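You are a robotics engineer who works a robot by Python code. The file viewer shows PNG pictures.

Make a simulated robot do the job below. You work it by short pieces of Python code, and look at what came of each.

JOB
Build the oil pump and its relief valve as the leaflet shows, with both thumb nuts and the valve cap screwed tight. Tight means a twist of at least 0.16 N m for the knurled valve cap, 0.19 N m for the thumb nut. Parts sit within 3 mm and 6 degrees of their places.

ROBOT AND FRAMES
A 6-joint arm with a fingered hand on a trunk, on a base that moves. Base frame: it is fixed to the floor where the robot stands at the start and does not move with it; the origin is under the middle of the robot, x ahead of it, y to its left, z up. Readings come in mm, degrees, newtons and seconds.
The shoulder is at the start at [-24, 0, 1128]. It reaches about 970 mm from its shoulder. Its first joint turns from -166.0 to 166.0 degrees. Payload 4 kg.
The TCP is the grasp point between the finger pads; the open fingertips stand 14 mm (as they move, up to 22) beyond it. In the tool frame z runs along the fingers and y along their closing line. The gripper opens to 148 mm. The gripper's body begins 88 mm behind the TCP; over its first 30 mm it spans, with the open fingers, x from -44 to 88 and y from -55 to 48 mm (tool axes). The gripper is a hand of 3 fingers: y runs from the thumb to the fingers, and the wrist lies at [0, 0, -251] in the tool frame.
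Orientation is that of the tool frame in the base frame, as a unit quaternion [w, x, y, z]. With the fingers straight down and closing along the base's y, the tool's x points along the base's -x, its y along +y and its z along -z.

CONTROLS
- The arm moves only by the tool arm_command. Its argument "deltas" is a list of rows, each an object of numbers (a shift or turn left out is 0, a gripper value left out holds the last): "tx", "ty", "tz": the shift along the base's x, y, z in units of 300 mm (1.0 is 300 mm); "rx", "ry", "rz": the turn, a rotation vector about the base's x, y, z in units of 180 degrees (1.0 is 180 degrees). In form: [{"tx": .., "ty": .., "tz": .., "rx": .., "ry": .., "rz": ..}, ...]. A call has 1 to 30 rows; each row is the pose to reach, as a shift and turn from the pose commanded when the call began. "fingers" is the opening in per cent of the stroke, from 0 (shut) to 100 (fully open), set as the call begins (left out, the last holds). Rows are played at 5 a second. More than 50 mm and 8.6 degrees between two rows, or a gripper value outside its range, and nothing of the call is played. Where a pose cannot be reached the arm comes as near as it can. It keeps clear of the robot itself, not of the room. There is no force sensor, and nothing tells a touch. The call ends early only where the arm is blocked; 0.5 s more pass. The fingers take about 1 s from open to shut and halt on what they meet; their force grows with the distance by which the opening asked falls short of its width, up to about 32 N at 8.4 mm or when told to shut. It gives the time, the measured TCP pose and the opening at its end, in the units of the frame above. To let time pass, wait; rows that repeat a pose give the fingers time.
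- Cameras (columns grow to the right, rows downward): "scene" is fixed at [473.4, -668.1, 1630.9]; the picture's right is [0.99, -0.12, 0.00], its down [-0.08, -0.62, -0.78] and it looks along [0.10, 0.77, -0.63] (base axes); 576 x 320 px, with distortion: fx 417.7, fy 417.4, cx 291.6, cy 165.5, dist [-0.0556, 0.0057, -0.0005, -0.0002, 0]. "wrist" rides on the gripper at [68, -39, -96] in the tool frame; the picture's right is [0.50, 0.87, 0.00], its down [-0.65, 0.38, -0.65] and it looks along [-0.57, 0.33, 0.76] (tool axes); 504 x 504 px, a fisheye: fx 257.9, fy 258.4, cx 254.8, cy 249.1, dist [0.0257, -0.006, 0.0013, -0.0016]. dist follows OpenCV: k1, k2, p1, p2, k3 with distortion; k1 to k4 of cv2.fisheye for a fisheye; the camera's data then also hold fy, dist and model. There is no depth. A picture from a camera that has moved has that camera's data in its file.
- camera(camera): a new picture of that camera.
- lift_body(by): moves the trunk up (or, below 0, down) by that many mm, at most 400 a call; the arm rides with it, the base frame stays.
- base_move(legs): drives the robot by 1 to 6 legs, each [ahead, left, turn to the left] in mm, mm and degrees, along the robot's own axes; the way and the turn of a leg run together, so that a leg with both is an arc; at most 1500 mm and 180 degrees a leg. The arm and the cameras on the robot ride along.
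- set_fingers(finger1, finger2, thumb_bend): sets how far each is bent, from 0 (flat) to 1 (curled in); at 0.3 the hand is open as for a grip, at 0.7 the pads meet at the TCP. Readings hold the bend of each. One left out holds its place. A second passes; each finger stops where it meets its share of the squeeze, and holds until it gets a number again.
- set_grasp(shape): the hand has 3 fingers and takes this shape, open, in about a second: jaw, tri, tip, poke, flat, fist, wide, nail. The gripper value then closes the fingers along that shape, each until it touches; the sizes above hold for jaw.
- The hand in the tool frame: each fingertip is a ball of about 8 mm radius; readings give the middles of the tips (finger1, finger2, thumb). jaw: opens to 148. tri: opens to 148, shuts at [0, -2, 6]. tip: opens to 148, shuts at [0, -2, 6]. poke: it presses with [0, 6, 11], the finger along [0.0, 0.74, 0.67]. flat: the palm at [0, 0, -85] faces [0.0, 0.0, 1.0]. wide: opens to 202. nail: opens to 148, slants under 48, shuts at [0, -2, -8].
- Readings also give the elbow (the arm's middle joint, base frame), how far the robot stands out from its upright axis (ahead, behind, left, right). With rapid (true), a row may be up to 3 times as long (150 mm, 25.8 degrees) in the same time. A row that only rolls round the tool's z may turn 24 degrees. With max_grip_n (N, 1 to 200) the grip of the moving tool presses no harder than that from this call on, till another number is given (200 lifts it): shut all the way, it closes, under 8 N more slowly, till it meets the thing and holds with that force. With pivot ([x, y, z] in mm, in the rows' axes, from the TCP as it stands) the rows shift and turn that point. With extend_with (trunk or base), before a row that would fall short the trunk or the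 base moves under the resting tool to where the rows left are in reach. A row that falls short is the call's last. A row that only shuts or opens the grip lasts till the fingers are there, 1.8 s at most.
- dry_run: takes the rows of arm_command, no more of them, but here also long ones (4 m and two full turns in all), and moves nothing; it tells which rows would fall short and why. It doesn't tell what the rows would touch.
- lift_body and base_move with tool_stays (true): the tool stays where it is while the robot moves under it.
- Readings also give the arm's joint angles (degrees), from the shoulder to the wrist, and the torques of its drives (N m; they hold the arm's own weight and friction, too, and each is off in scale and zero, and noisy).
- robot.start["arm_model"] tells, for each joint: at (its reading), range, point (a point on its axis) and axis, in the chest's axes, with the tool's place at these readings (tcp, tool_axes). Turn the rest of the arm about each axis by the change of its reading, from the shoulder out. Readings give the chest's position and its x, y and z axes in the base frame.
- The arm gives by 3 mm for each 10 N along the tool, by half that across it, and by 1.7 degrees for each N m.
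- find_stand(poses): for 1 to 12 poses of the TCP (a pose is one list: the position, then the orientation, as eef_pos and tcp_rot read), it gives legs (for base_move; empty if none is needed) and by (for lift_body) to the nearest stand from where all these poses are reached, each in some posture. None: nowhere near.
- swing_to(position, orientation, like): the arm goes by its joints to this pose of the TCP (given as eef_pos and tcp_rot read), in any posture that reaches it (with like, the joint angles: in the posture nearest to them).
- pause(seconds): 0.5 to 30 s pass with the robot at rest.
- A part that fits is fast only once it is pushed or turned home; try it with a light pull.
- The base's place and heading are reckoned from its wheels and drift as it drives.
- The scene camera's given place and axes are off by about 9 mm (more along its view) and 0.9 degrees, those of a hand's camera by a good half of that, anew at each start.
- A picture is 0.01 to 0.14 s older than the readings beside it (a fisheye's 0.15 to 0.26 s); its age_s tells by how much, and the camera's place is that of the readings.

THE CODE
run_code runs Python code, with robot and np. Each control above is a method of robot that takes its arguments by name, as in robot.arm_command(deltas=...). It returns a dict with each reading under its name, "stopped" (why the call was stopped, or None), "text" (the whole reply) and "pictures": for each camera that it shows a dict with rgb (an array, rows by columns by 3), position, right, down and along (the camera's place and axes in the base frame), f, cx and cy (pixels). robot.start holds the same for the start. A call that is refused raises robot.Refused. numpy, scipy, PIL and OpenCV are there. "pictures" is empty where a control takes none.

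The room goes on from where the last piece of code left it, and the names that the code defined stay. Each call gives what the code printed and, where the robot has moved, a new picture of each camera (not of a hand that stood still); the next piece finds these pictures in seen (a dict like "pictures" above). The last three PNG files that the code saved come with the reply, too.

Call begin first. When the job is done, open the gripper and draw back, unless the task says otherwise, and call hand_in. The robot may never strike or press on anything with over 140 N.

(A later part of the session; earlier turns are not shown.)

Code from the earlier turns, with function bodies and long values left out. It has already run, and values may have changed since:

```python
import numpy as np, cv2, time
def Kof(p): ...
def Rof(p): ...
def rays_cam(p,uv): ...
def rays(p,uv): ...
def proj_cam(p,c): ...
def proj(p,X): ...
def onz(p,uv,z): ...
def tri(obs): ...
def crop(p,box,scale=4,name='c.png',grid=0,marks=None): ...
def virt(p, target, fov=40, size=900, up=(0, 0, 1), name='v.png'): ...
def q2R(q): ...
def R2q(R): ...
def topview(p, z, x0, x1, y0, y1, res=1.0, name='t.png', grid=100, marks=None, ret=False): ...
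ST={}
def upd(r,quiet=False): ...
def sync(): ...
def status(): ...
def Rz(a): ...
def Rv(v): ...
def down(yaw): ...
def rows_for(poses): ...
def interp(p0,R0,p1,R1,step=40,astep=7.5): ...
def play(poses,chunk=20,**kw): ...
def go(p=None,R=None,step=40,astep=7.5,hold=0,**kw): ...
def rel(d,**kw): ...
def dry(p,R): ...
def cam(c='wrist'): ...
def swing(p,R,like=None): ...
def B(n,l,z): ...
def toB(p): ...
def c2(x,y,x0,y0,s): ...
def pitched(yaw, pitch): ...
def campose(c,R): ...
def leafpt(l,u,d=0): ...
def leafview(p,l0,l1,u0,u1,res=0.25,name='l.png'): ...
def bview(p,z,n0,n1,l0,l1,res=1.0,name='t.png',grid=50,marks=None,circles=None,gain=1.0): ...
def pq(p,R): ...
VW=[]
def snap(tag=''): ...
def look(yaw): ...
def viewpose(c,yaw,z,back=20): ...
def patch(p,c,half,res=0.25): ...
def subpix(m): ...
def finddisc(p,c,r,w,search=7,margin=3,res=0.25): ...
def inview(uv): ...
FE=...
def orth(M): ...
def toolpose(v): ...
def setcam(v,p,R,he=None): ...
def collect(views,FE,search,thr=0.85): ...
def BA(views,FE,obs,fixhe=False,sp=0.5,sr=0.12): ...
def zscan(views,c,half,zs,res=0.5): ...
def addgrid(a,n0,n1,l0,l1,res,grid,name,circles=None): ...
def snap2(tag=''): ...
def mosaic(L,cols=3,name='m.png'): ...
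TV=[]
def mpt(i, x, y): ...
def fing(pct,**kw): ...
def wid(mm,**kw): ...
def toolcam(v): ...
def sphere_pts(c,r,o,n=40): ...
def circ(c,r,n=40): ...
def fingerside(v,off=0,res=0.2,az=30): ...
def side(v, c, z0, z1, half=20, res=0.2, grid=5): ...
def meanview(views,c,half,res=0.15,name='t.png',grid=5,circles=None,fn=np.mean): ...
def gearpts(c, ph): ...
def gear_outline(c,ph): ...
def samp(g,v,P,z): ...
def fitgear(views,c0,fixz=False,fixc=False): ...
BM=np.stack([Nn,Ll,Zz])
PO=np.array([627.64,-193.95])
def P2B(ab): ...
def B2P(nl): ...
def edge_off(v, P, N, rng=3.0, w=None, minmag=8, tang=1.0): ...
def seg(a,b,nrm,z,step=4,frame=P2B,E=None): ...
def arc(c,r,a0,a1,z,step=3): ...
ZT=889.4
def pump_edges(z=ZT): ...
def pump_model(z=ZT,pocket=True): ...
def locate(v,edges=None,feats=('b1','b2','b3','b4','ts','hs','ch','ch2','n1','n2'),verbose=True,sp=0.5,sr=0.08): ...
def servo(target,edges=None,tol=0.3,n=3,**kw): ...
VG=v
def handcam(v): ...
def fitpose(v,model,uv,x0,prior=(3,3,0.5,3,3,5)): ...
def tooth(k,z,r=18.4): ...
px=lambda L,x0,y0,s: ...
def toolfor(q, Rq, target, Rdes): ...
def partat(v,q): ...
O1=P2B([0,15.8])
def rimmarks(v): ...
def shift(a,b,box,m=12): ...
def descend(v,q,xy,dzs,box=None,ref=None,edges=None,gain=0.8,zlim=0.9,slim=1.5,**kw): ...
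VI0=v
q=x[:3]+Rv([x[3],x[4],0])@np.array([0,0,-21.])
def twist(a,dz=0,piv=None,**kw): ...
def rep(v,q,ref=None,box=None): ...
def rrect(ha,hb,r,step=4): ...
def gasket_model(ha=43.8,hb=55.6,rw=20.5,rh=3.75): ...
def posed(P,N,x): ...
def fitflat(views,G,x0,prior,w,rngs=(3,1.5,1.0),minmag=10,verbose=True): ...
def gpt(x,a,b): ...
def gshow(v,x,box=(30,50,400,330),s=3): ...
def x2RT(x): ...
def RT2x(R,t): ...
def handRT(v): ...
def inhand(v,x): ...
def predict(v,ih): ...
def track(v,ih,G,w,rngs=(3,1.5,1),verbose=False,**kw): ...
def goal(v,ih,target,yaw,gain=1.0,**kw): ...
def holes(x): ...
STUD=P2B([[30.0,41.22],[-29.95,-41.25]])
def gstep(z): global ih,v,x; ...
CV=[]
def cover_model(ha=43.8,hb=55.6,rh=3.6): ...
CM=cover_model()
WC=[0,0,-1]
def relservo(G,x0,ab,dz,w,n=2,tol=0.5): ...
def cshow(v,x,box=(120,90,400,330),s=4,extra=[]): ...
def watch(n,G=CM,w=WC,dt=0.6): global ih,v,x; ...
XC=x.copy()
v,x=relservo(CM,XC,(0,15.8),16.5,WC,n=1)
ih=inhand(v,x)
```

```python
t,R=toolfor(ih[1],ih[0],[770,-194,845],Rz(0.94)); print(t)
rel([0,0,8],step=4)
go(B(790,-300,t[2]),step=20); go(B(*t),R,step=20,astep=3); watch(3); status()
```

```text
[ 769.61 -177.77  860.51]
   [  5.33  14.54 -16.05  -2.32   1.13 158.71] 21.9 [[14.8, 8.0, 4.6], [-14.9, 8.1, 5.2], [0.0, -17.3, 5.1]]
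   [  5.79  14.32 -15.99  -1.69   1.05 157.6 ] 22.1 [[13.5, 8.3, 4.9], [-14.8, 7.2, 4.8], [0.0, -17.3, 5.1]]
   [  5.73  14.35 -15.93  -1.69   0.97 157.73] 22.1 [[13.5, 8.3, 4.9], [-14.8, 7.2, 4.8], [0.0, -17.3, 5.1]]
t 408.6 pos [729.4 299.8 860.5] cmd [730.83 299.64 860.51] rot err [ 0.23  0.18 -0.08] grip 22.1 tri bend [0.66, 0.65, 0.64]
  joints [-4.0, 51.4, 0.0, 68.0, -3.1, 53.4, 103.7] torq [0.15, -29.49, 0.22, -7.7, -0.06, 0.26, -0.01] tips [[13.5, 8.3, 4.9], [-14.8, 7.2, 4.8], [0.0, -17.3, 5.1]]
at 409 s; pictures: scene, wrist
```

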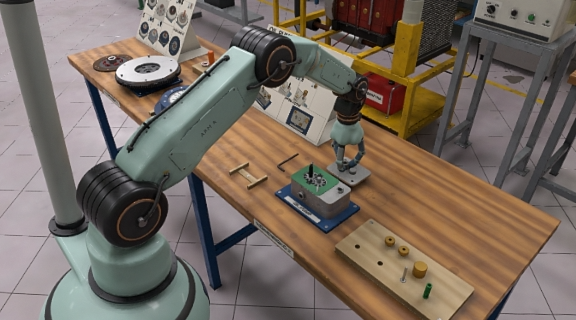

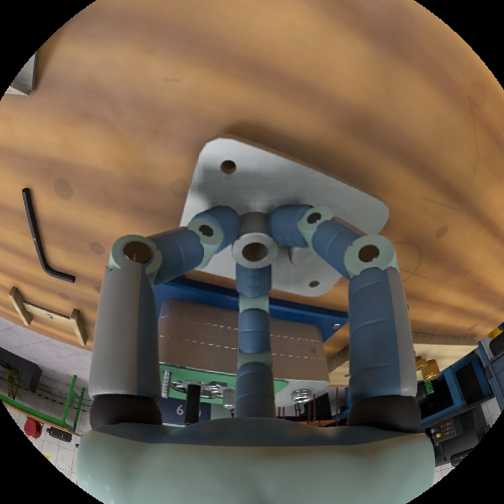

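```python
def pump_model2():
    return dict(far=seg((43.85,-50),(43.85,-84),(1,0),ZT),near=seg((-43.85,-50),(-43.85,-84),(-1,0),ZT),right=seg((-30,-98.2),(30,-98.2),(0,-1),ZT))
FP=('b1','b2','b3','b4','ts','hs','n1','n2','k5','k1')
def cstate():
    global v,x,ih
    v=locate(snap2(),pump_model2(),feats=FP,verbose=False); x=fitflat([v],CM,predict(v,ih),[3,3,3,3,3,6],WC,rngs=(3,1.5,1),verbose=False); ih=inhand(v,x)
    print('part',x,'hand',RT2x(*ih),'\n   bore-shaft',gpt(x,0,15.8)[:2]-O1,'holes-studs',(holes(x)[:,:2]-STUD).ravel(),'ez %.2f'%(v['tp'][2]-v['cp'][2]),v['rd']['joint torques'])
t,R=toolfor(ih[1],ih[0],[*PO,948],Rz(0.94))
go(B(770,t[1],t[2]),R,step=22); go(B(*t),step=20); cstate()
goal(v,ih,[*PO,940],0.94,step=4); cstate()
cshow(v,x,(120,40,420,330),4,[circ([*s,910.5],2.5,12) for s in STUD]+[circ([*O1,931],5.6,16)])
```

```text
part [ 626.47 -193.6   947.71    0.75    0.4     2.05] hand [  5.16  14.35 -16.15  -2.76   1.07 158.58] 
   bore-shaft [-1.47  0.35] holes-studs [-1.97  0.89 -0.41 -0.15] ez -0.13 [0.3, -20.61, 0.13, -7.38, -0.06, 0.3, -0.03]
part [ 628.6  -193.47  940.43    0.1    -0.13    0.86] hand [  5.31  14.42 -15.96  -2.62   0.95 158.63] 
   bore-shaft [0.98 0.48] holes-studs [1.02 0.42 0.84 0.57] ez 0.19 [0.22, -21.49, 0.24, -7.02, -0.09, 0.23, 0.0]
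at 414 s; pictures: scene, wrist, c.png
```

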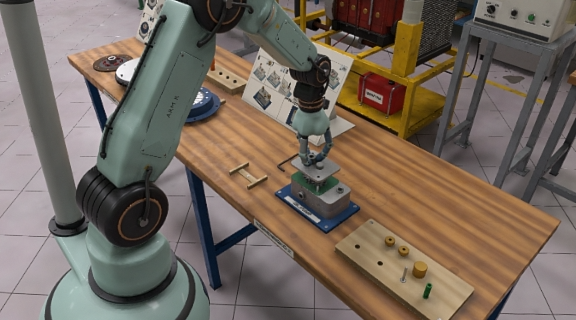

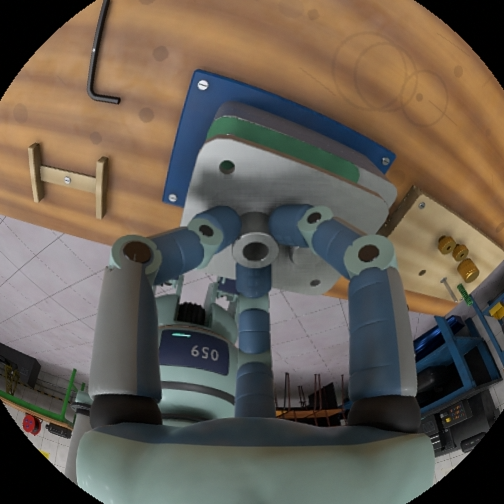

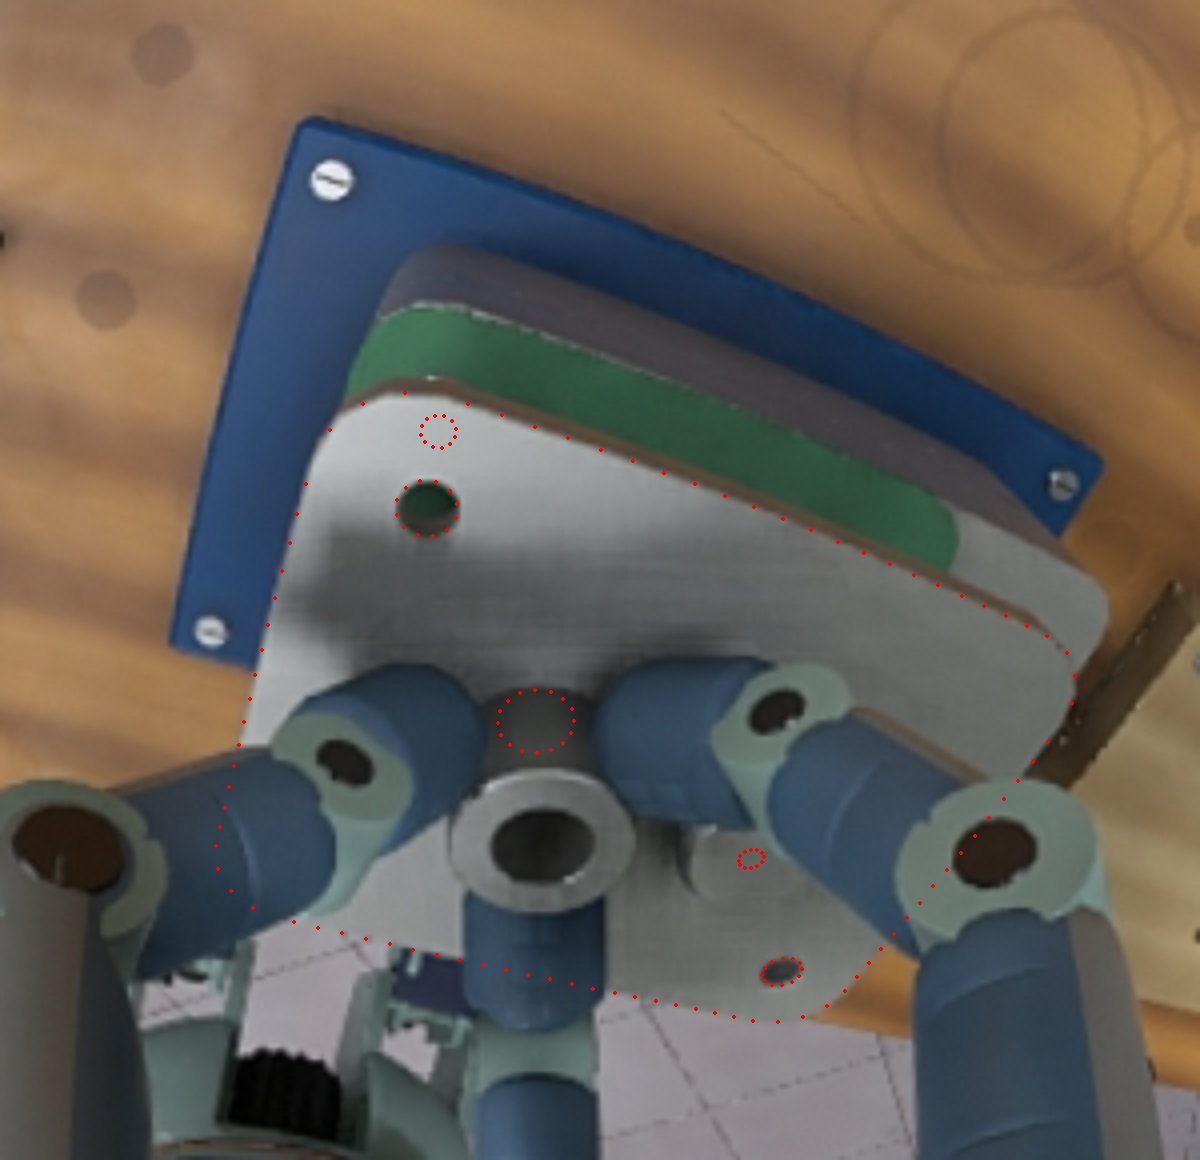

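```python
def cdown(zs,gain=0.8):
    for z in zs:
        goal(v,ih,[*PO,z],0.94,gain=gain,step=2.5); cstate()
        if v['tp'][2]-v['cp'][2]>1.0 or x[2]-z>1.3 or np.hypot(x[3],x[4])>1.5: print('CONTACT?'); return False
    return True
cdown([938.3,936,934,931,928,925.5,923,919.5])
cshow(v,x,(120,40,420,330),3,[circ([*s,910.5],2.5,12) for s in STUD]+[circ([*O1,931],5.6,16)])
```

```text
part [ 628.37 -194.53  938.64    0.16   -0.25    2.24] hand [  4.75  14.61 -16.22  -2.77   1.44 160.02] 
   bore-shaft [ 0.37 -0.59] holes-studs [-0.22  0.05  1.63 -1.18] ez 0.70 [0.19, -21.42, 0.17, -7.1, -0.08, 0.24, -0.01]
part [ 627.89 -192.8   936.27    0.59   -0.54    0.68] hand [  4.69  14.63 -15.85  -2.99   1.9  159.45] 
   bore-shaft [0.32 1.15] holes-studs [0.43 1.   0.01 1.34] ez 0.51 [0.34, -21.63, 0.22, -6.88, -0.08, 0.25, 0.0]
part [ 627.56 -194.37  933.5    -0.2     0.2     0.72] hand [  4.76  14.58 -16.01  -2.93   1.83 159.51] 
   bore-shaft [-0.02 -0.42] holes-studs [ 0.08 -0.56 -0.29 -0.26] ez 0.05 [0.27, -21.9, 0.2, -6.94, -0.11, 0.28, -0.01]
part [ 628.25 -194.36  932.      0.1    -0.69    0.55] hand [  4.24  14.73 -15.04  -2.89   2.74 159.28] 
   bore-shaft [ 0.72 -0.41] holes-studs [ 0.89 -0.63  0.28 -0.16] ez 0.02 [0.28, -21.62, 0.11, -6.95, -0.1, 0.32, 0.0]
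part [ 627.03 -193.64  927.36   -0.37    0.3     1.5 ] hand [  4.69  14.62 -16.37  -2.52   2.26 159.76] 
   bore-shaft [-0.76  0.31] holes-studs [-1.02  0.57 -0.25  0.08] ez 0.74 [0.14, -21.53, 0.17, -6.44, -0.05, 0.49, -0.01]
part [ 627.32 -193.9   925.17    0.03    0.43    0.9 ] hand [  4.89  14.51 -16.5   -2.66   1.83 159.68] 
   bore-shaft [-0.31  0.05] holes-studs [-0.3   0.01 -0.4   0.11] ez 0.40 [0.28, -21.83, 0.22, -7.02, -0.08, 0.29, -0.01]
part [ 627.96 -193.87  922.81    0.31   -0.13    0.87] hand [  4.84  14.52 -16.32  -2.86   1.82 159.65] 
   bore-shaft [0.34 0.08] holes-studs [0.37 0.02 0.21 0.16] ez -0.02 [0.1, -21.62, 0.24, -6.89, -0.07, 0.27, 0.0]
part [ 627.73 -193.94  919.33   -0.03    0.15    0.88] hand [  4.85  14.52 -16.38  -2.83   1.84 159.67] 
   bore-shaft [0.11 0.01] holes-studs [ 0.13 -0.05 -0.    0.08] ez -0.13 [0.35, -22.04, 0.13, -6.92, -0.09, 0.29, -0.03]
at 423 s; pictures: scene, wrist, c.png
```

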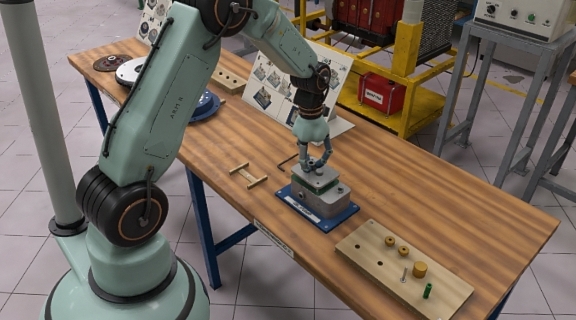

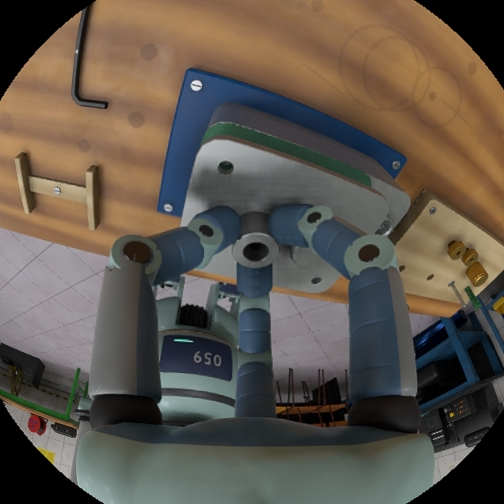

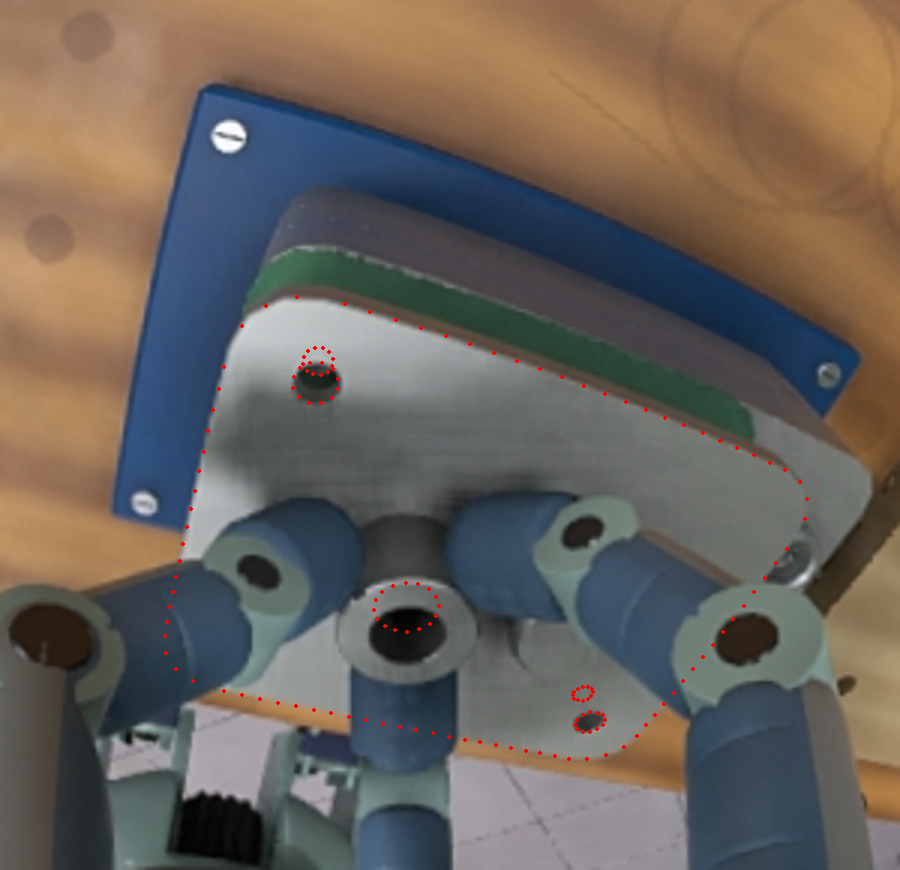

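```python
cdown([917,915,913,910.5,908.5,906,903,900,898,896.5],gain=0.7)
cshow(v,x,(120,40,420,330),3,[circ([*s,910.5],2.5,12) for s in STUD]+[circ([*O1,931],5.6,16)])
```

```text
part [ 627.81 -193.98  917.03   -0.61    0.88    0.79] hand [  4.86  14.54 -16.03  -2.54   0.93 159.6 ] 
   bore-shaft [ 0.21 -0.03] holes-studs [ 0.27 -0.13  0.02  0.1 ] ez -0.41 [0.29, -22.23, 0.16, -6.84, -0.09, 0.3, -0.03]
part [ 628.4  -193.89  915.26   -0.25    0.08    1.49] hand [  5.01  14.63 -16.21  -2.57   0.68 159.82] 
   bore-shaft [0.61 0.06] holes-studs [ 0.36  0.32  1.11 -0.17] ez 0.09 [0.12, -21.74, 0.17, -7.03, -0.09, 0.15, -0.04]
part [ 628.15 -193.46  912.11    0.22   -0.04    1.4 ] hand [  4.79  14.65 -16.48  -2.95   0.95 160.21] 
   bore-shaft [0.38 0.48] holes-studs [0.17 0.7  0.8  0.3 ] ez -0.62 [-0.08, -22.15, 0.11, -6.69, -0.07, 0.22, -0.02]
part [ 627.1  -193.79  910.33    0.63   -0.32    0.68] hand [  4.91  14.59 -16.74  -3.15   1.33 160.  ] 
   bore-shaft [-0.47  0.16] holes-studs [-0.36  0.   -0.78  0.34] ez -0.26 [0.23, -21.9, 0.13, -6.53, -0.08, 0.28, -0.02]
part [ 628.42 -193.73  908.79    0.54   -0.15    0.38] hand [  5.    14.51 -16.68  -3.31   1.57 159.68] 
   bore-shaft [0.93 0.22] holes-studs [ 1.19 -0.1   0.32  0.56] ez 0.14 [0.18, -21.88, 0.1, -6.59, -0.08, 0.24, -0.01]
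part [ 628.05 -193.45  905.84   -0.22    0.03    1.53] hand [  4.88  14.59 -16.87  -3.32   1.36 160.32] 
   bore-shaft [0.25 0.5 ] holes-studs [-0.01  0.78  0.79  0.25] ez 0.08 [0.22, -22.22, 0.32, -6.63, -0.09, 0.26, -0.01]
part [ 627.39 -193.59  902.74   -0.02   -0.24    1.27] hand [  4.72  14.68 -16.9   -3.35   1.67 160.56] 
   bore-shaft [-0.34  0.36] holes-studs [-0.49  0.51 -0.05  0.25] ez -0.21 [0.07, -22.16, 0.27, -6.58, -0.04, 0.33, -0.01]
part [ 628.23 -194.13  899.74    0.22   -0.15    1.29] hand [  4.72  14.62 -16.82  -3.59   1.68 160.6 ] 
   bore-shaft [ 0.49 -0.18] holes-studs [ 0.33 -0.02  0.8  -0.31] ez -0.50 [0.41, -22.54, 0.12, -6.77, -0.13, 0.22, -0.01]
part [ 622.44 -193.25  902.22   -9.51    1.2     0.74] hand [  8.14  13.22 -25.22   4.87  -3.05 160.62] 
   bore-shaft [-5.17  0.49] holes-studs [-5.14 -0.04 -5.32  1.47] ez 12.28 [2.07, -4.95, -0.02, -1.02, -0.62, -1.57, 0.03]
CONTACT?
at 434 s; pictures: scene, wrist, c.png
```

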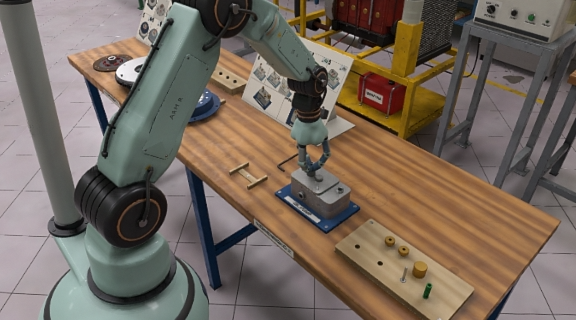

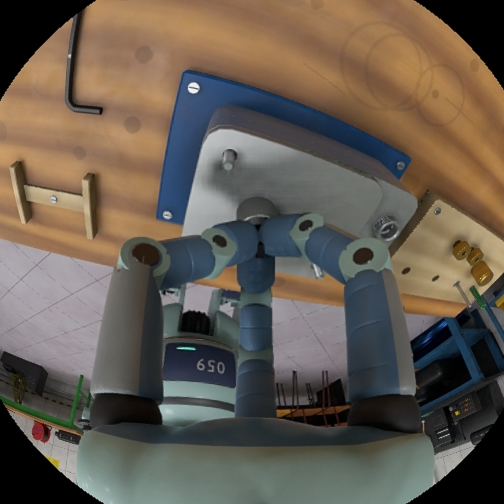

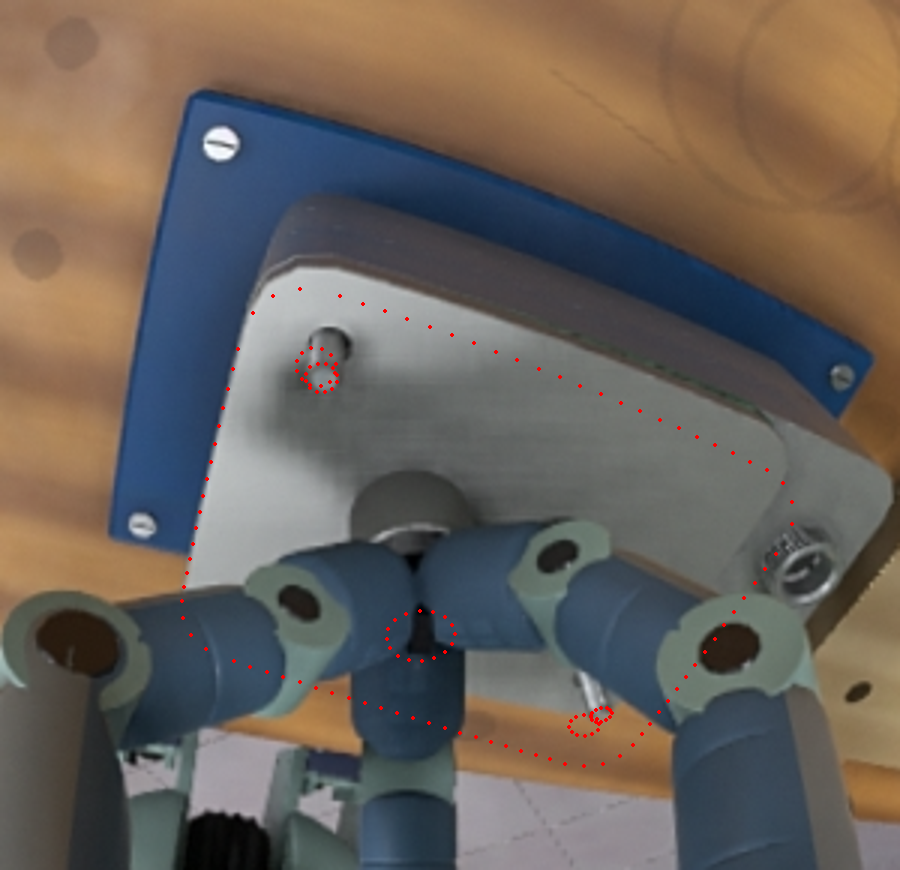

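```python
status()
rel([0,0,13],step=5); r=upd(robot.pause(seconds=0.5)); status()
wid(36); status(); rel([0,0,40],step=10)
A=[]
for yaw,c in ((-149,(615,-200)),(-70,(625,-215)),(10,(660,-195))):
    go(B(*c,968),look(yaw)); A.append(locate(snap2(),pump_model2(),feats=FP)); print(fitflat([A[-1]],CM,[*PO,897.5,0,0,0.94],[3,3,3,3,3,3],WC))
mosaic([meanview([a],[PO[0],PO[1]-15,897.5],85,0.33,None,20) for a in A])
```

```text
t 433.7 pos [613.4 217.3 927.3] cmd [614.16 216.94 914.07] rot err [ 0.27 -0.59  0.18] grip 20.0 tri bend [0.71, 0.72, 0.67]
  joints [-6.4, 27.4, 0.0, 104.6, -7.2, 41.5, 112.0] torq [2.07, -4.95, -0.02, -1.02, -0.62, -1.57, 0.03] tips [[7.1, 7.8, 1.0], [-6.7, 4.1, 0.1], [0.1, -6.2, 0.1]]
t 435.4 pos [613.6 218.1 927.1] cmd [614.16 216.94 927.07] rot err [ 0.03 -0.05  0.16] grip 19.4 tri bend [0.65, 0.65, 0.65]
  joints [-6.4, 27.3, 0.0, 104.3, -7.0, 42.2, 111.8] torq [0.82, -18.48, 0.16, -5.33, -0.17, 0.22, -0.03] tips [[14.1, 8.8, 5.8], [-14.3, 8.2, 5.5], [0.6, -18.6, 6.4]]
t 436.1 pos [613.2 219.2 925.8] cmd [614.16 216.94 927.07] rot err [-0.1   0.03  0.16] grip 35.3 tri bend [0.61, 0.61, 0.61]
  joints [-6.3, 27.5, 0.0, 104.2, -7.0, 42.2, 111.8] torq [0.21, -20.96, 0.07, -6.25, -0.08, 0.27, 0.01] tips [[21.7, 13.2, 5.6], [-21.5, 12.4, 5.7], [0.6, -26.4, 6.2]]
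  loc: tcp [ 615.7  -199.42  968.3 ] -cmd [0.7  0.58 0.3 ] -read [ 0.76  0.57 -0.34] rot-cmd [0.02 0.22 0.2 ] n 15 ['b1', 'b3', 'b4', 'ts', 'hs', 'n1', 'n2', 'k1'] rms 0.34
  fit [ 627.68 -193.95  897.56    0.19    0.26    0.16] sd [0.07 0.07 0.31 0.22 0.32 0.1 ] {'out': (68, 0.04, 0.17), 'hole': (12, -0.16, 0.21)}
[ 627.68 -193.95  897.56    0.19    0.26    0.16]
  loc: tcp [ 624.76 -215.56  968.1 ] -cmd [-0.24 -0.56  0.1 ] -read [ 0.68 -0.21 -0.68] rot-cmd [-0.15 -0.    0.04] n 21 ['b1', 'b3', 'n1', 'k1'] rms 0.46
  fit [ 627.76 -193.76  898.     -0.95   -0.2     0.22] sd [0.08 0.06 0.41 0.42 0.76 0.1 ] {'out': (58, 0.01, 0.13), 'hole': (13, -0.23, 0.44)}
[ 627.76 -193.76  898.     -0.95   -0.2     0.22]
  loc: tcp [ 660.21 -195.51  967.92] -cmd [ 0.21 -0.51 -0.08] -read [ 0.37 -0.21  0.41] rot-cmd [-0.2   0.1  -0.03] n 32 ['b1', 'b2', 'ts', 'hs', 'n1', 'k1'] rms 0.48
  fit [ 627.72 -193.85  897.89   -0.32   -0.09    0.31] sd [0.05 0.09 0.14 0.28 0.22 0.09] {'out': (77, -0.0, 0.12), 'hole': (17, -0.28, 0.14)}
[ 627.72 -193.85  897.89   -0.32   -0.09    0.31]
at 445 s; pictures: scene, wrist, m.png
```

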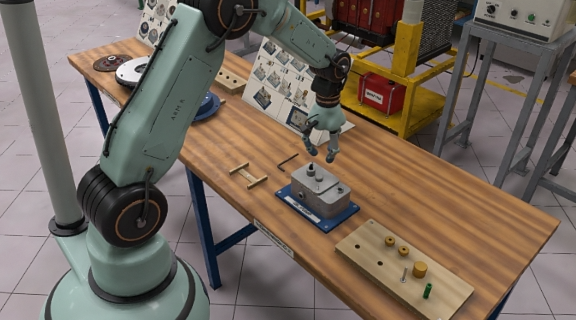

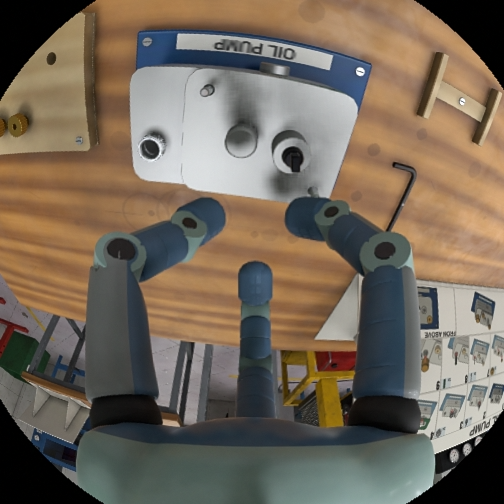

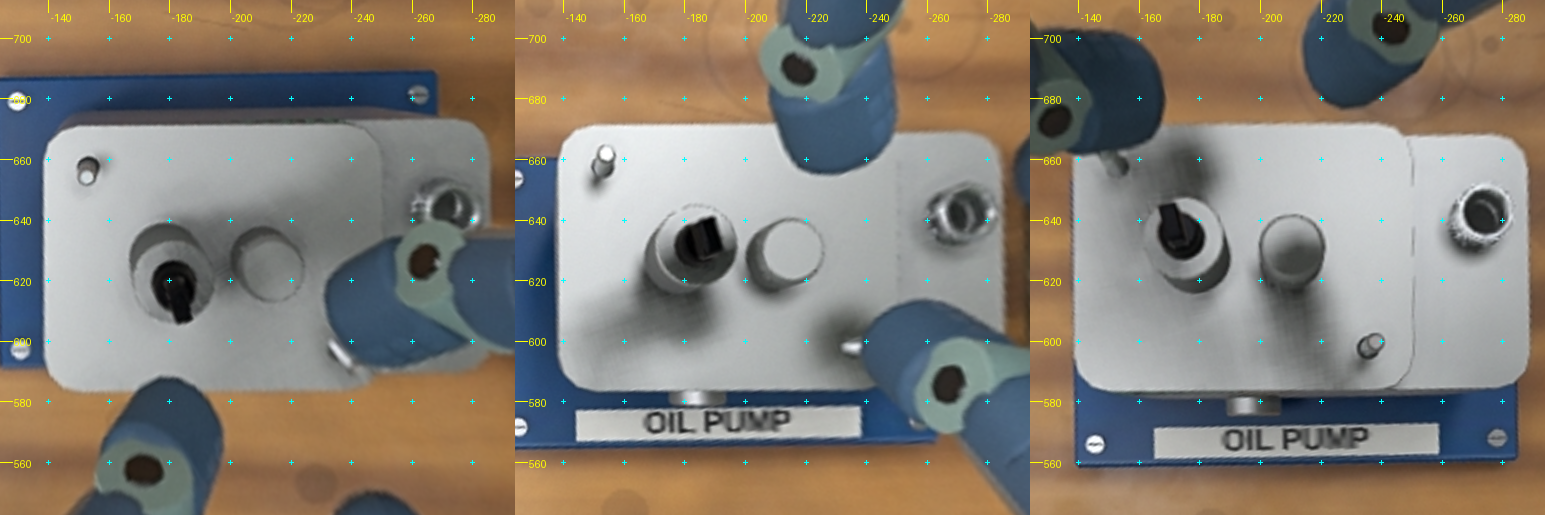

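```python
import time
N1=FE['n1'][0].copy(); N2=FE['n2'][0].copy(); CAP=np.array([614.7,-553.2,867.6]); PL=np.array([573.4,-539.8]); SP=np.array([573.85,-599.75])
side_views=[VI0,VG,CV[1],CV[3]]+[a for a in VW if a.get('tag')=='' and 'tp' in a and toB(a['tp'])[0]>780 and a['tp'][2]<850][-1:]
L=[side(a,c,825,875,22,0.16) for c in (N1,N2,CAP) for a in (VI0,VG,CV[1],TV[7],side_views[-1])]
mosaic(L,5)
```

```text
at 445 s; pictures: m.png
```

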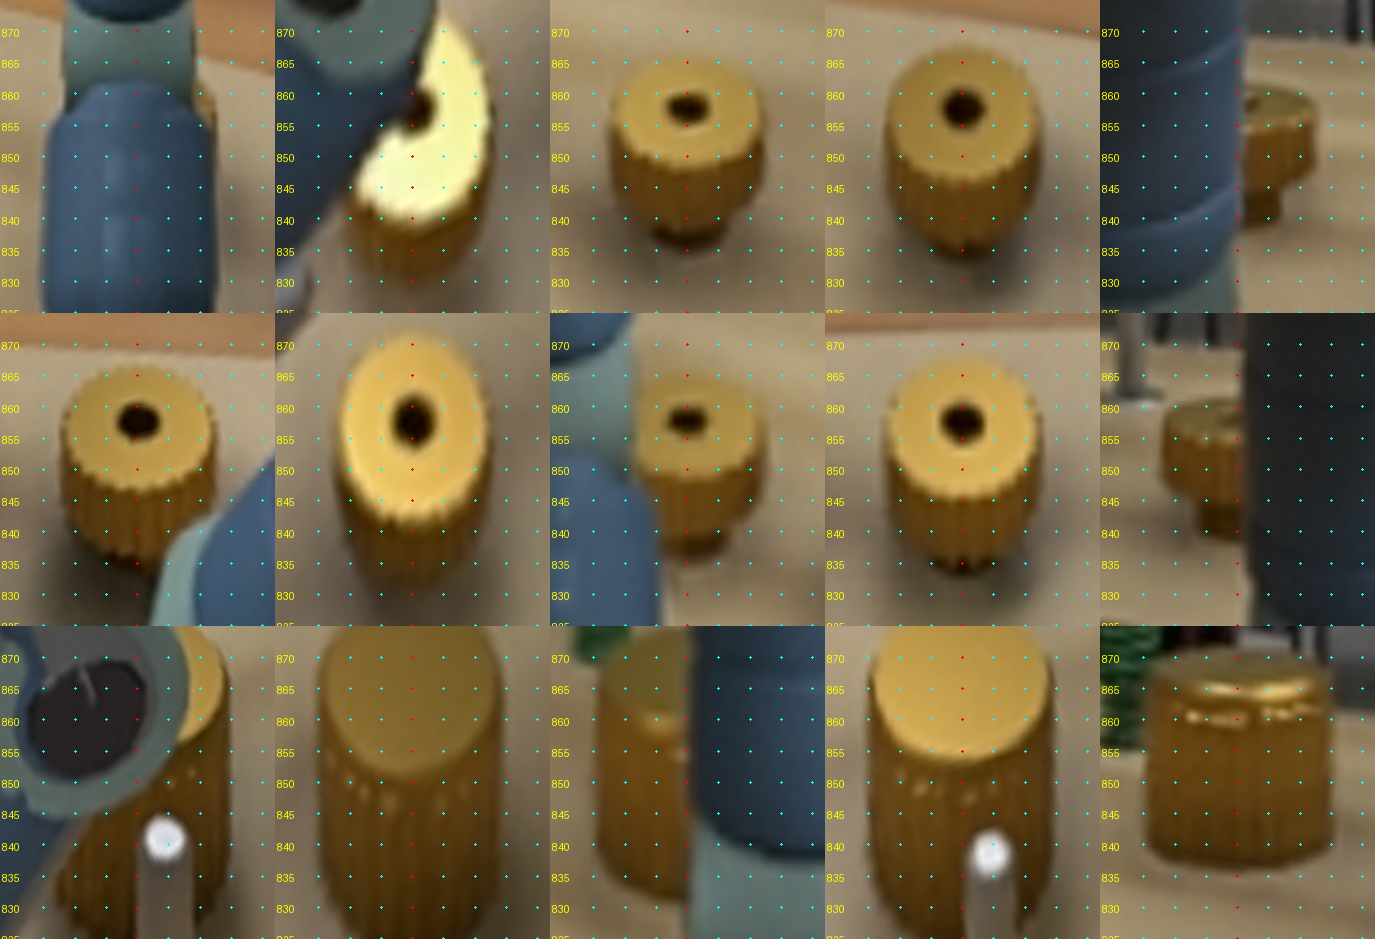

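```python
def nut_model():
    t=np.radians(np.arange(0,360,15)); e=np.c_[np.cos(t),np.sin(t)]; t2=np.radians(np.arange(0,360,20)); e2=np.c_[np.cos(t2),np.sin(t2)]
    return {'out':(12.1*e,e),'hole':(3.3*e2,-e2)}
NM=nut_model(); WN=[-0.6,-0.6,0]
def nut_hole(v,c,search=3):
    qq,uv,s=finddisc(v,c,3.2,[-1,-1,0],search,2.5,0.15); return qq,s
def pickservo(c,dz,finder,n=2,tol=0.45):
    for i in range(n+1):
        v=snap2(); qq,s=finder(v,c); e=np.r_[qq[:2],c[2]+dz]-toB(v['tp']); print('  err',e,'score %.2f'%s)
        if np.linalg.norm(e[:2])<tol and abs(e[2])<0.8 or i==n: return v,qq
        p=ST['cp']+e@BM
        if np.linalg.norm(e)<1.2: go(p+[0,0,1.5])
        go(p,step=5)
wid(38); go(B(N1[0],N1[1],968),look(-30)); go(B(N1[0],N1[1],885),step=25); go(B(N1[0],N1[1],859),step=9)
v0,qq=pickservo(N1,0.7,nut_hole); v0=locate(v0,pump_model2(),feats=FP)
wid(20,max_grip_n=200); robot.pause(seconds=0.5); v1=locate(snap2(),pump_model2(),feats=FP); status()
rel([0,0,8],step=3); robot.pause(seconds=1); v=locate(snap2(),pump_model2(),feats=FP); status()
mosaic([crop(a,(210,195,300,285),5,None,grid=10) for a in (v0,v1,v)])
```

```text
err [ 0.27 -0.69 -1.4 ] score 0.86
  err [-1.04  0.31  0.32] score 0.86
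  err [ 1.27 -0.08 -0.8 ] score 0.87
  loc: tcp [ 633.32 -453.03  857.97] -cmd [ 0.43 -0.15  0.05] -read [-0.49  0.31 -1.18] rot-cmd [-0.06 -0.11  0.17] n 0 ['ts', 'n2'] rms 0.19
  loc: tcp [ 633.06 -453.17  858.32] -cmd [ 0.18 -0.28  0.4 ] -read [-0.86  0.19 -0.73] rot-cmd [-0.08 -0.1   0.18] n 0 ['ts'] rms 0.34
t 454.3 pos [779.1  -2.8 858.4] cmd [778.22  -3.9  857.92] rot err [-0.02 -0.11  0.1 ] grip 22.1 tri bend [0.65, 0.64, 0.65]
  joints [25.6, 41.1, 0.0, 92.5, 5.0, 39.6, -59.0] torq [1.92, -24.52, 0.15, -6.19, -0.04, 0.29, -0.01] tips [[15.0, 9.2, 4.4], [-16.3, 10.8, 4.8], [0.0, -15.6, 6.2]]
  loc: tcp [ 633.29 -452.96  865.97] -cmd [ 0.4  -0.08  0.05] -read [-0.11 -0.29 -0.44] rot-cmd [-0.13 -0.08  0.1 ] n 0 ['b4', 'ts'] rms 0.28
t 456.9 pos [777.7  -2.9 866.9] cmd [778.22  -3.9  865.92] rot err [-0.02 -0.11  0.1 ] grip 22.0 tri bend [0.65, 0.64, 0.65]
  joints [25.6, 40.3, 0.0, 92.5, 4.9, 40.4, -58.9] torq [1.69, -24.38, 0.16, -6.33, -0.03, 0.29, -0.03] tips [[15.7, 9.8, 4.8], [-16.3, 10.8, 4.8], [0.0, -15.6, 6.2]]
at 457 s; pictures: scene, wrist, m.png
```

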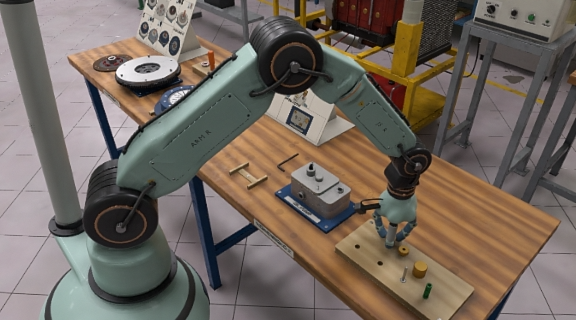

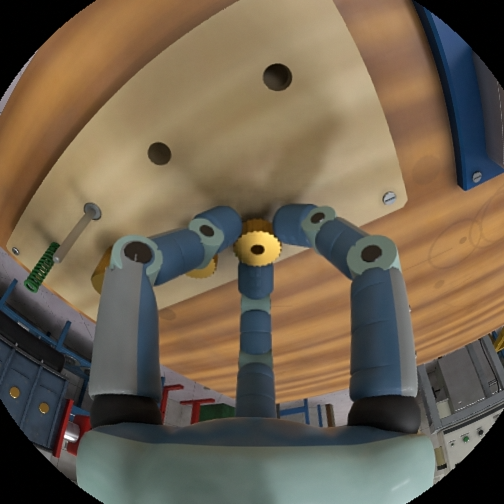

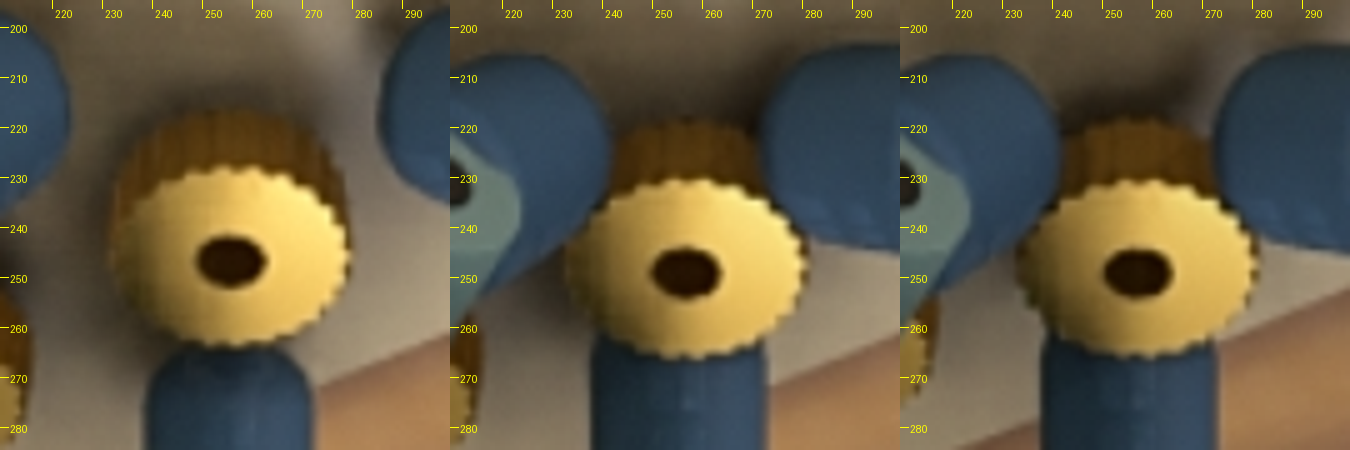

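```python
def nutq(v,z):
    h=handcam(v); qq,s=nut_hole(h,[0.5,0.5,z],4); return qq,s
print(nutq(v0,-0.4),nutq(v,0.2))
ZN=0.2
def nstate(S,verbose=True):
    global v,q
    v=locate(snap2(),pump_model2(),feats=FP,verbose=False); q,s=nutq(v,ZN); p=partat(v,q)
    if verbose: print('nut top',p,'-stud',p[:2]-S,'q',q[:2],'%.2f'%s,'ez %.2f'%(v['tp'][2]-v['cp'][2]),v['rd']['joint torques'],v['rd']['grip_width'])
    return p
def ndown(S,zs,gain=0.85):
    for z in zs:
        p=partat(v,q); go(np.r_[(ST['cp']+np.r_[gain*(S-p[:2]),0]@BM)[:2],z-ZN],step=2.5); p=nstate(S)
        if v['tp'][2]-v['cp'][2]>1.0: print('CONTACT?'); return False
    return True
rel([0,0,105],step=25); go(B(*STUD[0],972),look(-59),step=25); go(B(*STUD[0],945),step=10); nstate(STUD[0])
ndown(STUD[0],[937,933,930.5])
crop(v,(170,150,340,300),6,'c.png',grid=10,marks=proj(v,np.vstack([circ([*STUD[0],z],3,12) for z in(897.6,910.8)])@BM))
```

```text
(array([ 0.18,  0.57, -0.4 ]), np.float32(0.8741385)) (array([1.26, 1.29, 0.2 ]), np.float32(0.86341083))
nut top [ 658.39 -152.55  944.93] -stud [ 1.43 -0.3 ] q [0.74 0.81] 0.95 ez -0.27 [0.12, -22.43, 0.27, -6.69, -0.01, 0.32, -0.02] 22.4
nut top [ 657.64 -152.51  936.17] -stud [ 0.68 -0.27] q [0.73 0.73] 0.95 ez -0.83 [0.21, -22.25, 0.08, -6.57, -0.02, 0.27, -0.01] 22.6
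nut top [ 656.64 -151.64  933.18] -stud [-0.32  0.6 ] q [0.74 0.73] 0.95 ez 0.18 [0.22, -22.31, 0.1, -6.66, 0.0, 0.27, -0.01] 22.6
nut top [ 655.95 -152.69  930.38] -stud [-1.   -0.45] q [0.74 0.73] 0.95 ez -0.12 [0.25, -22.28, 0.27, -6.68, -0.01, 0.24, -0.02] 22.6
at 467 s; pictures: scene, wrist, c.png
```

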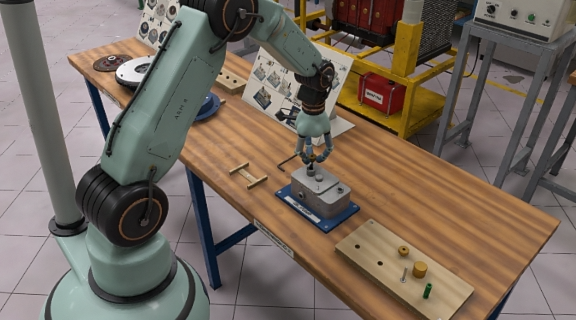

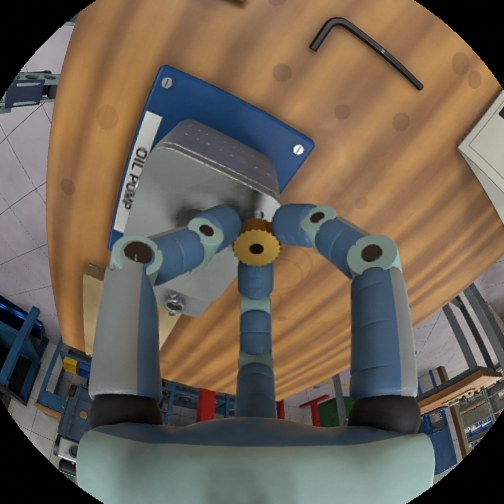

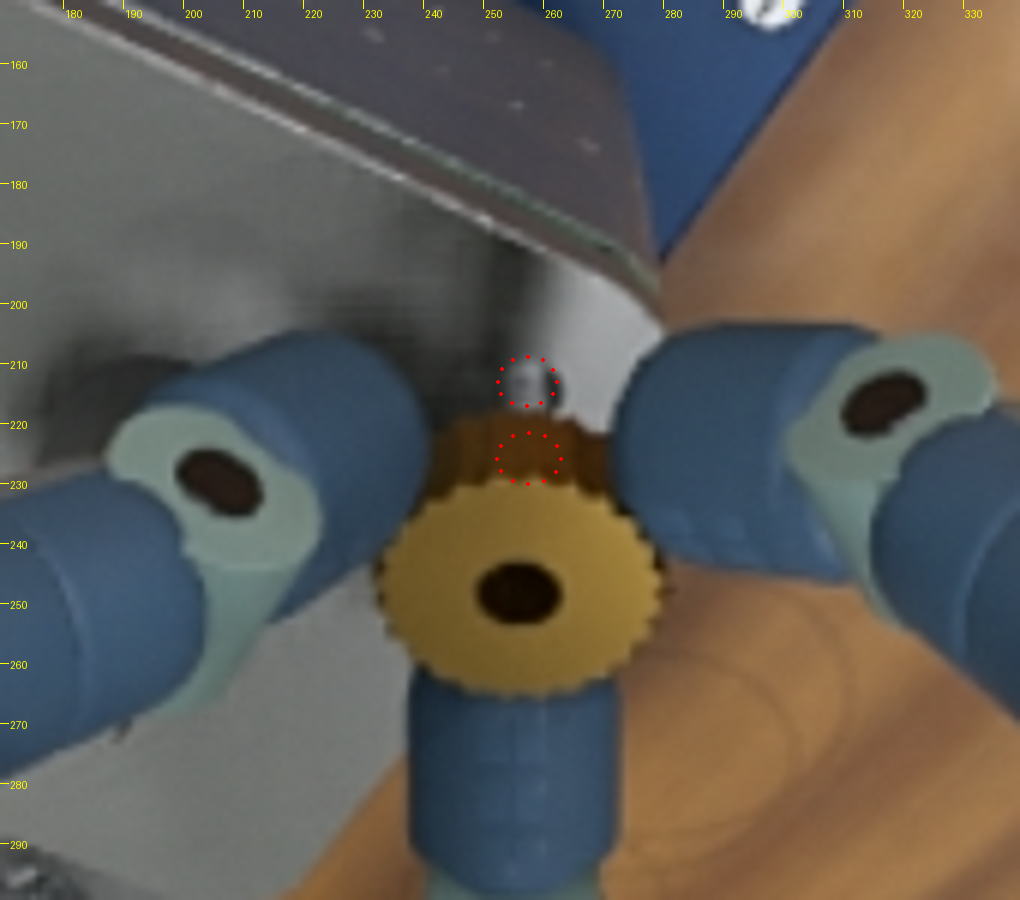

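```python
EH=[toB(a['tp']-a['cp']) for a in VW[-4:]]; print(np.array(EH))
def ndown(S,zs,stop=1.0):
    for z in zs:
        e=np.mean(EH[-4:],0); off=partat(v,q)-toB(v['tp'])
        go(B(*(S-off[:2]-e[:2]),z-ZN),step=2.5); p=nstate(S); d=toB(v['tp']-v['cp'])
        if d[2]>stop: print('CONTACT?'); return False
        EH.append(d)
    return True
ndown(STUD[0],[929.4,928.2,927,925.5,924,922,920,918.5,917,915.5])
crop(v,(170,150,340,300),5,'c.png',grid=10,marks=proj(v,np.vstack([circ([*STUD[0],z],3,12) for z in(897.6,910.8)])@BM))
```

```text
[[ 0.36 -0.09 -0.27]
 [ 0.89 -0.27 -0.83]
 [ 0.46  0.37  0.18]
 [-0.49 -0.16 -0.12]]
nut top [ 656.74 -151.85  929.64] -stud [-0.22  0.39] q [0.79 0.85] 0.95 ez 0.24 [0.15, -22.52, 0.21, -6.62, -0.01, 0.23, -0.01] 22.6
nut top [ 657.13 -151.79  928.89] -stud [0.17 0.45] q [1.09 1.03] 0.96 ez 0.69 [0.22, -22.33, 0.26, -6.59, -0.01, 0.29, -0.01] 22.5
nut top [ 657.68 -152.86  927.32] -stud [ 0.72 -0.61] q [1.14 0.98] 0.96 ez 0.32 [0.12, -22.5, 0.17, -6.55, 0.0, 0.28, -0.02] 22.4
nut top [ 657.62 -152.81  926.57] -stud [ 0.66 -0.56] q [1.17 0.94] 0.96 ez 1.06 [0.04, -22.36, 0.23, -6.74, 0.03, 0.15, -0.02] 22.4
CONTACT?
at 471 s; pictures: scene, wrist, c.png
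```

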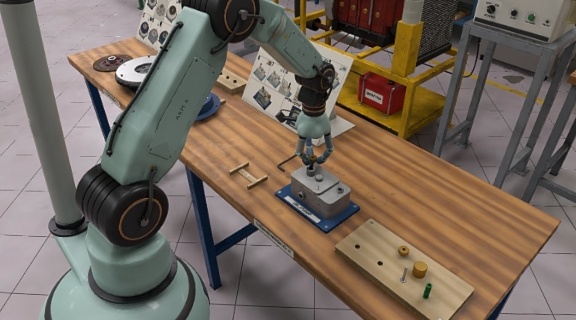

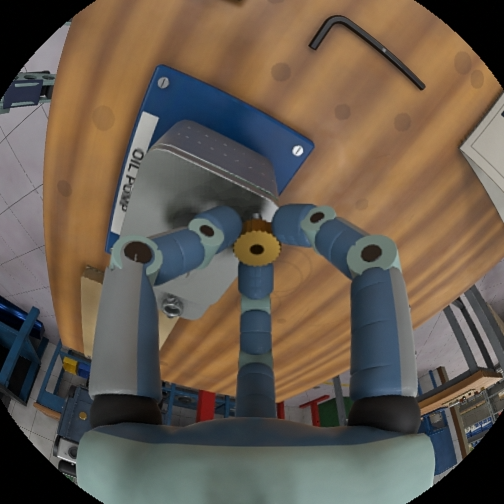

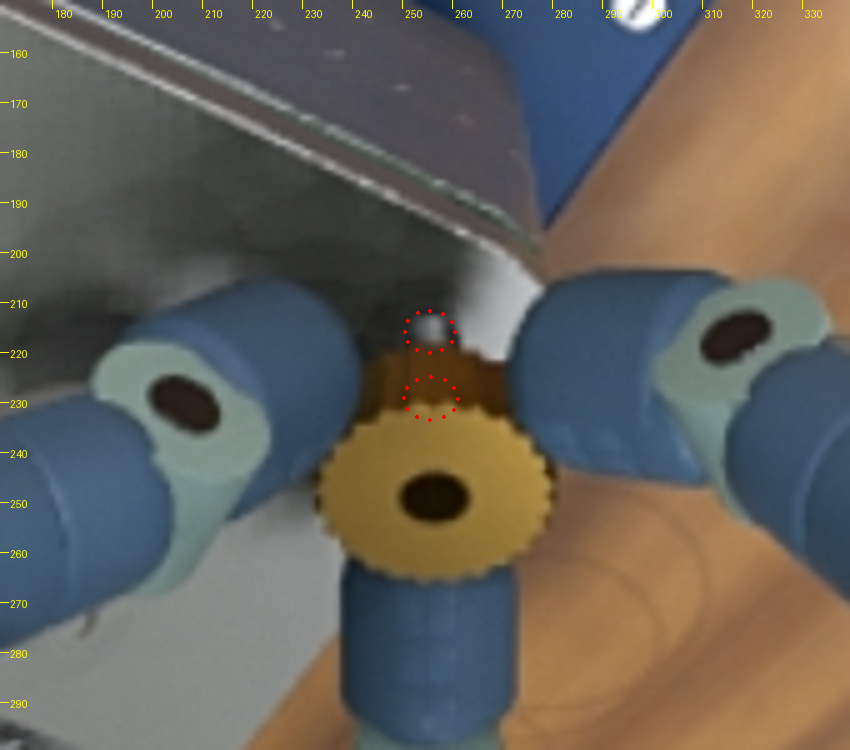

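```python
def ndown(S,zs,tq0,dt=1.0):
    for z in zs:
        e=np.mean(EH[-5:],0); off=partat(v,q)-toB(v['tp'])
        go(B(*(S-off[:2]-e[:2]),z-ZN),step=2.5); p=nstate(S); d=toB(v['tp']-v['cp'])
        if v['rd']['joint torques'][1]>tq0+dt or d[2]>1.8: print('CONTACT'); return False
        EH.append(d)
    return True
EH.append(toB(v['tp']-v['cp']))
ndown(STUD[0],[924,922.5,921,919.5,918,916.5,915,913.5],-22.4)
crop(v,(170,150,340,300),5,'c.png',grid=10,marks=proj(v,np.vstack([circ([*STUD[0],z],3,12) for z in(897.6,910.8)])@BM))
```

```text
nut top [ 657.32 -152.5   924.75] -stud [ 0.36 -0.26] q [1.16 0.91] 0.96 ez 0.75 [-0.1, -22.53, 0.17, -6.63, 0.05, 0.26, -0.01] 22.4
nut top [ 657.28 -152.56  923.3 ] -stud [ 0.32 -0.32] q [1.08 0.97] 0.96 ez 0.80 [0.04, -22.47, 0.22, -6.47, 0.01, 0.29, -0.01] 22.5
nut top [ 656.76 -152.45  922.44] -stud [-0.2  -0.21] q [1.26 0.93] 0.95 ez 1.43 [-0.73, -22.06, 0.14, -6.32, 0.27, 0.35, -0.02] 22.5
nut top [ 657.1  -153.07  920.23] -stud [ 0.14 -0.83] q [1.65 1.06] 0.96 ez 0.73 [-1.62, -22.15, 0.08, -5.91, 0.5, 0.62, 0.0] 22.2
nut top [ 657.27 -153.54  919.66] -stud [ 0.31 -1.3 ] q [2.6  0.89] 0.96 ez 1.65 [-1.92, -20.63, 0.04, -5.6, 0.57, 0.18, 0.02] 22.0
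CONTACT
at 476 s; pictures: scene, wrist, c.png
```

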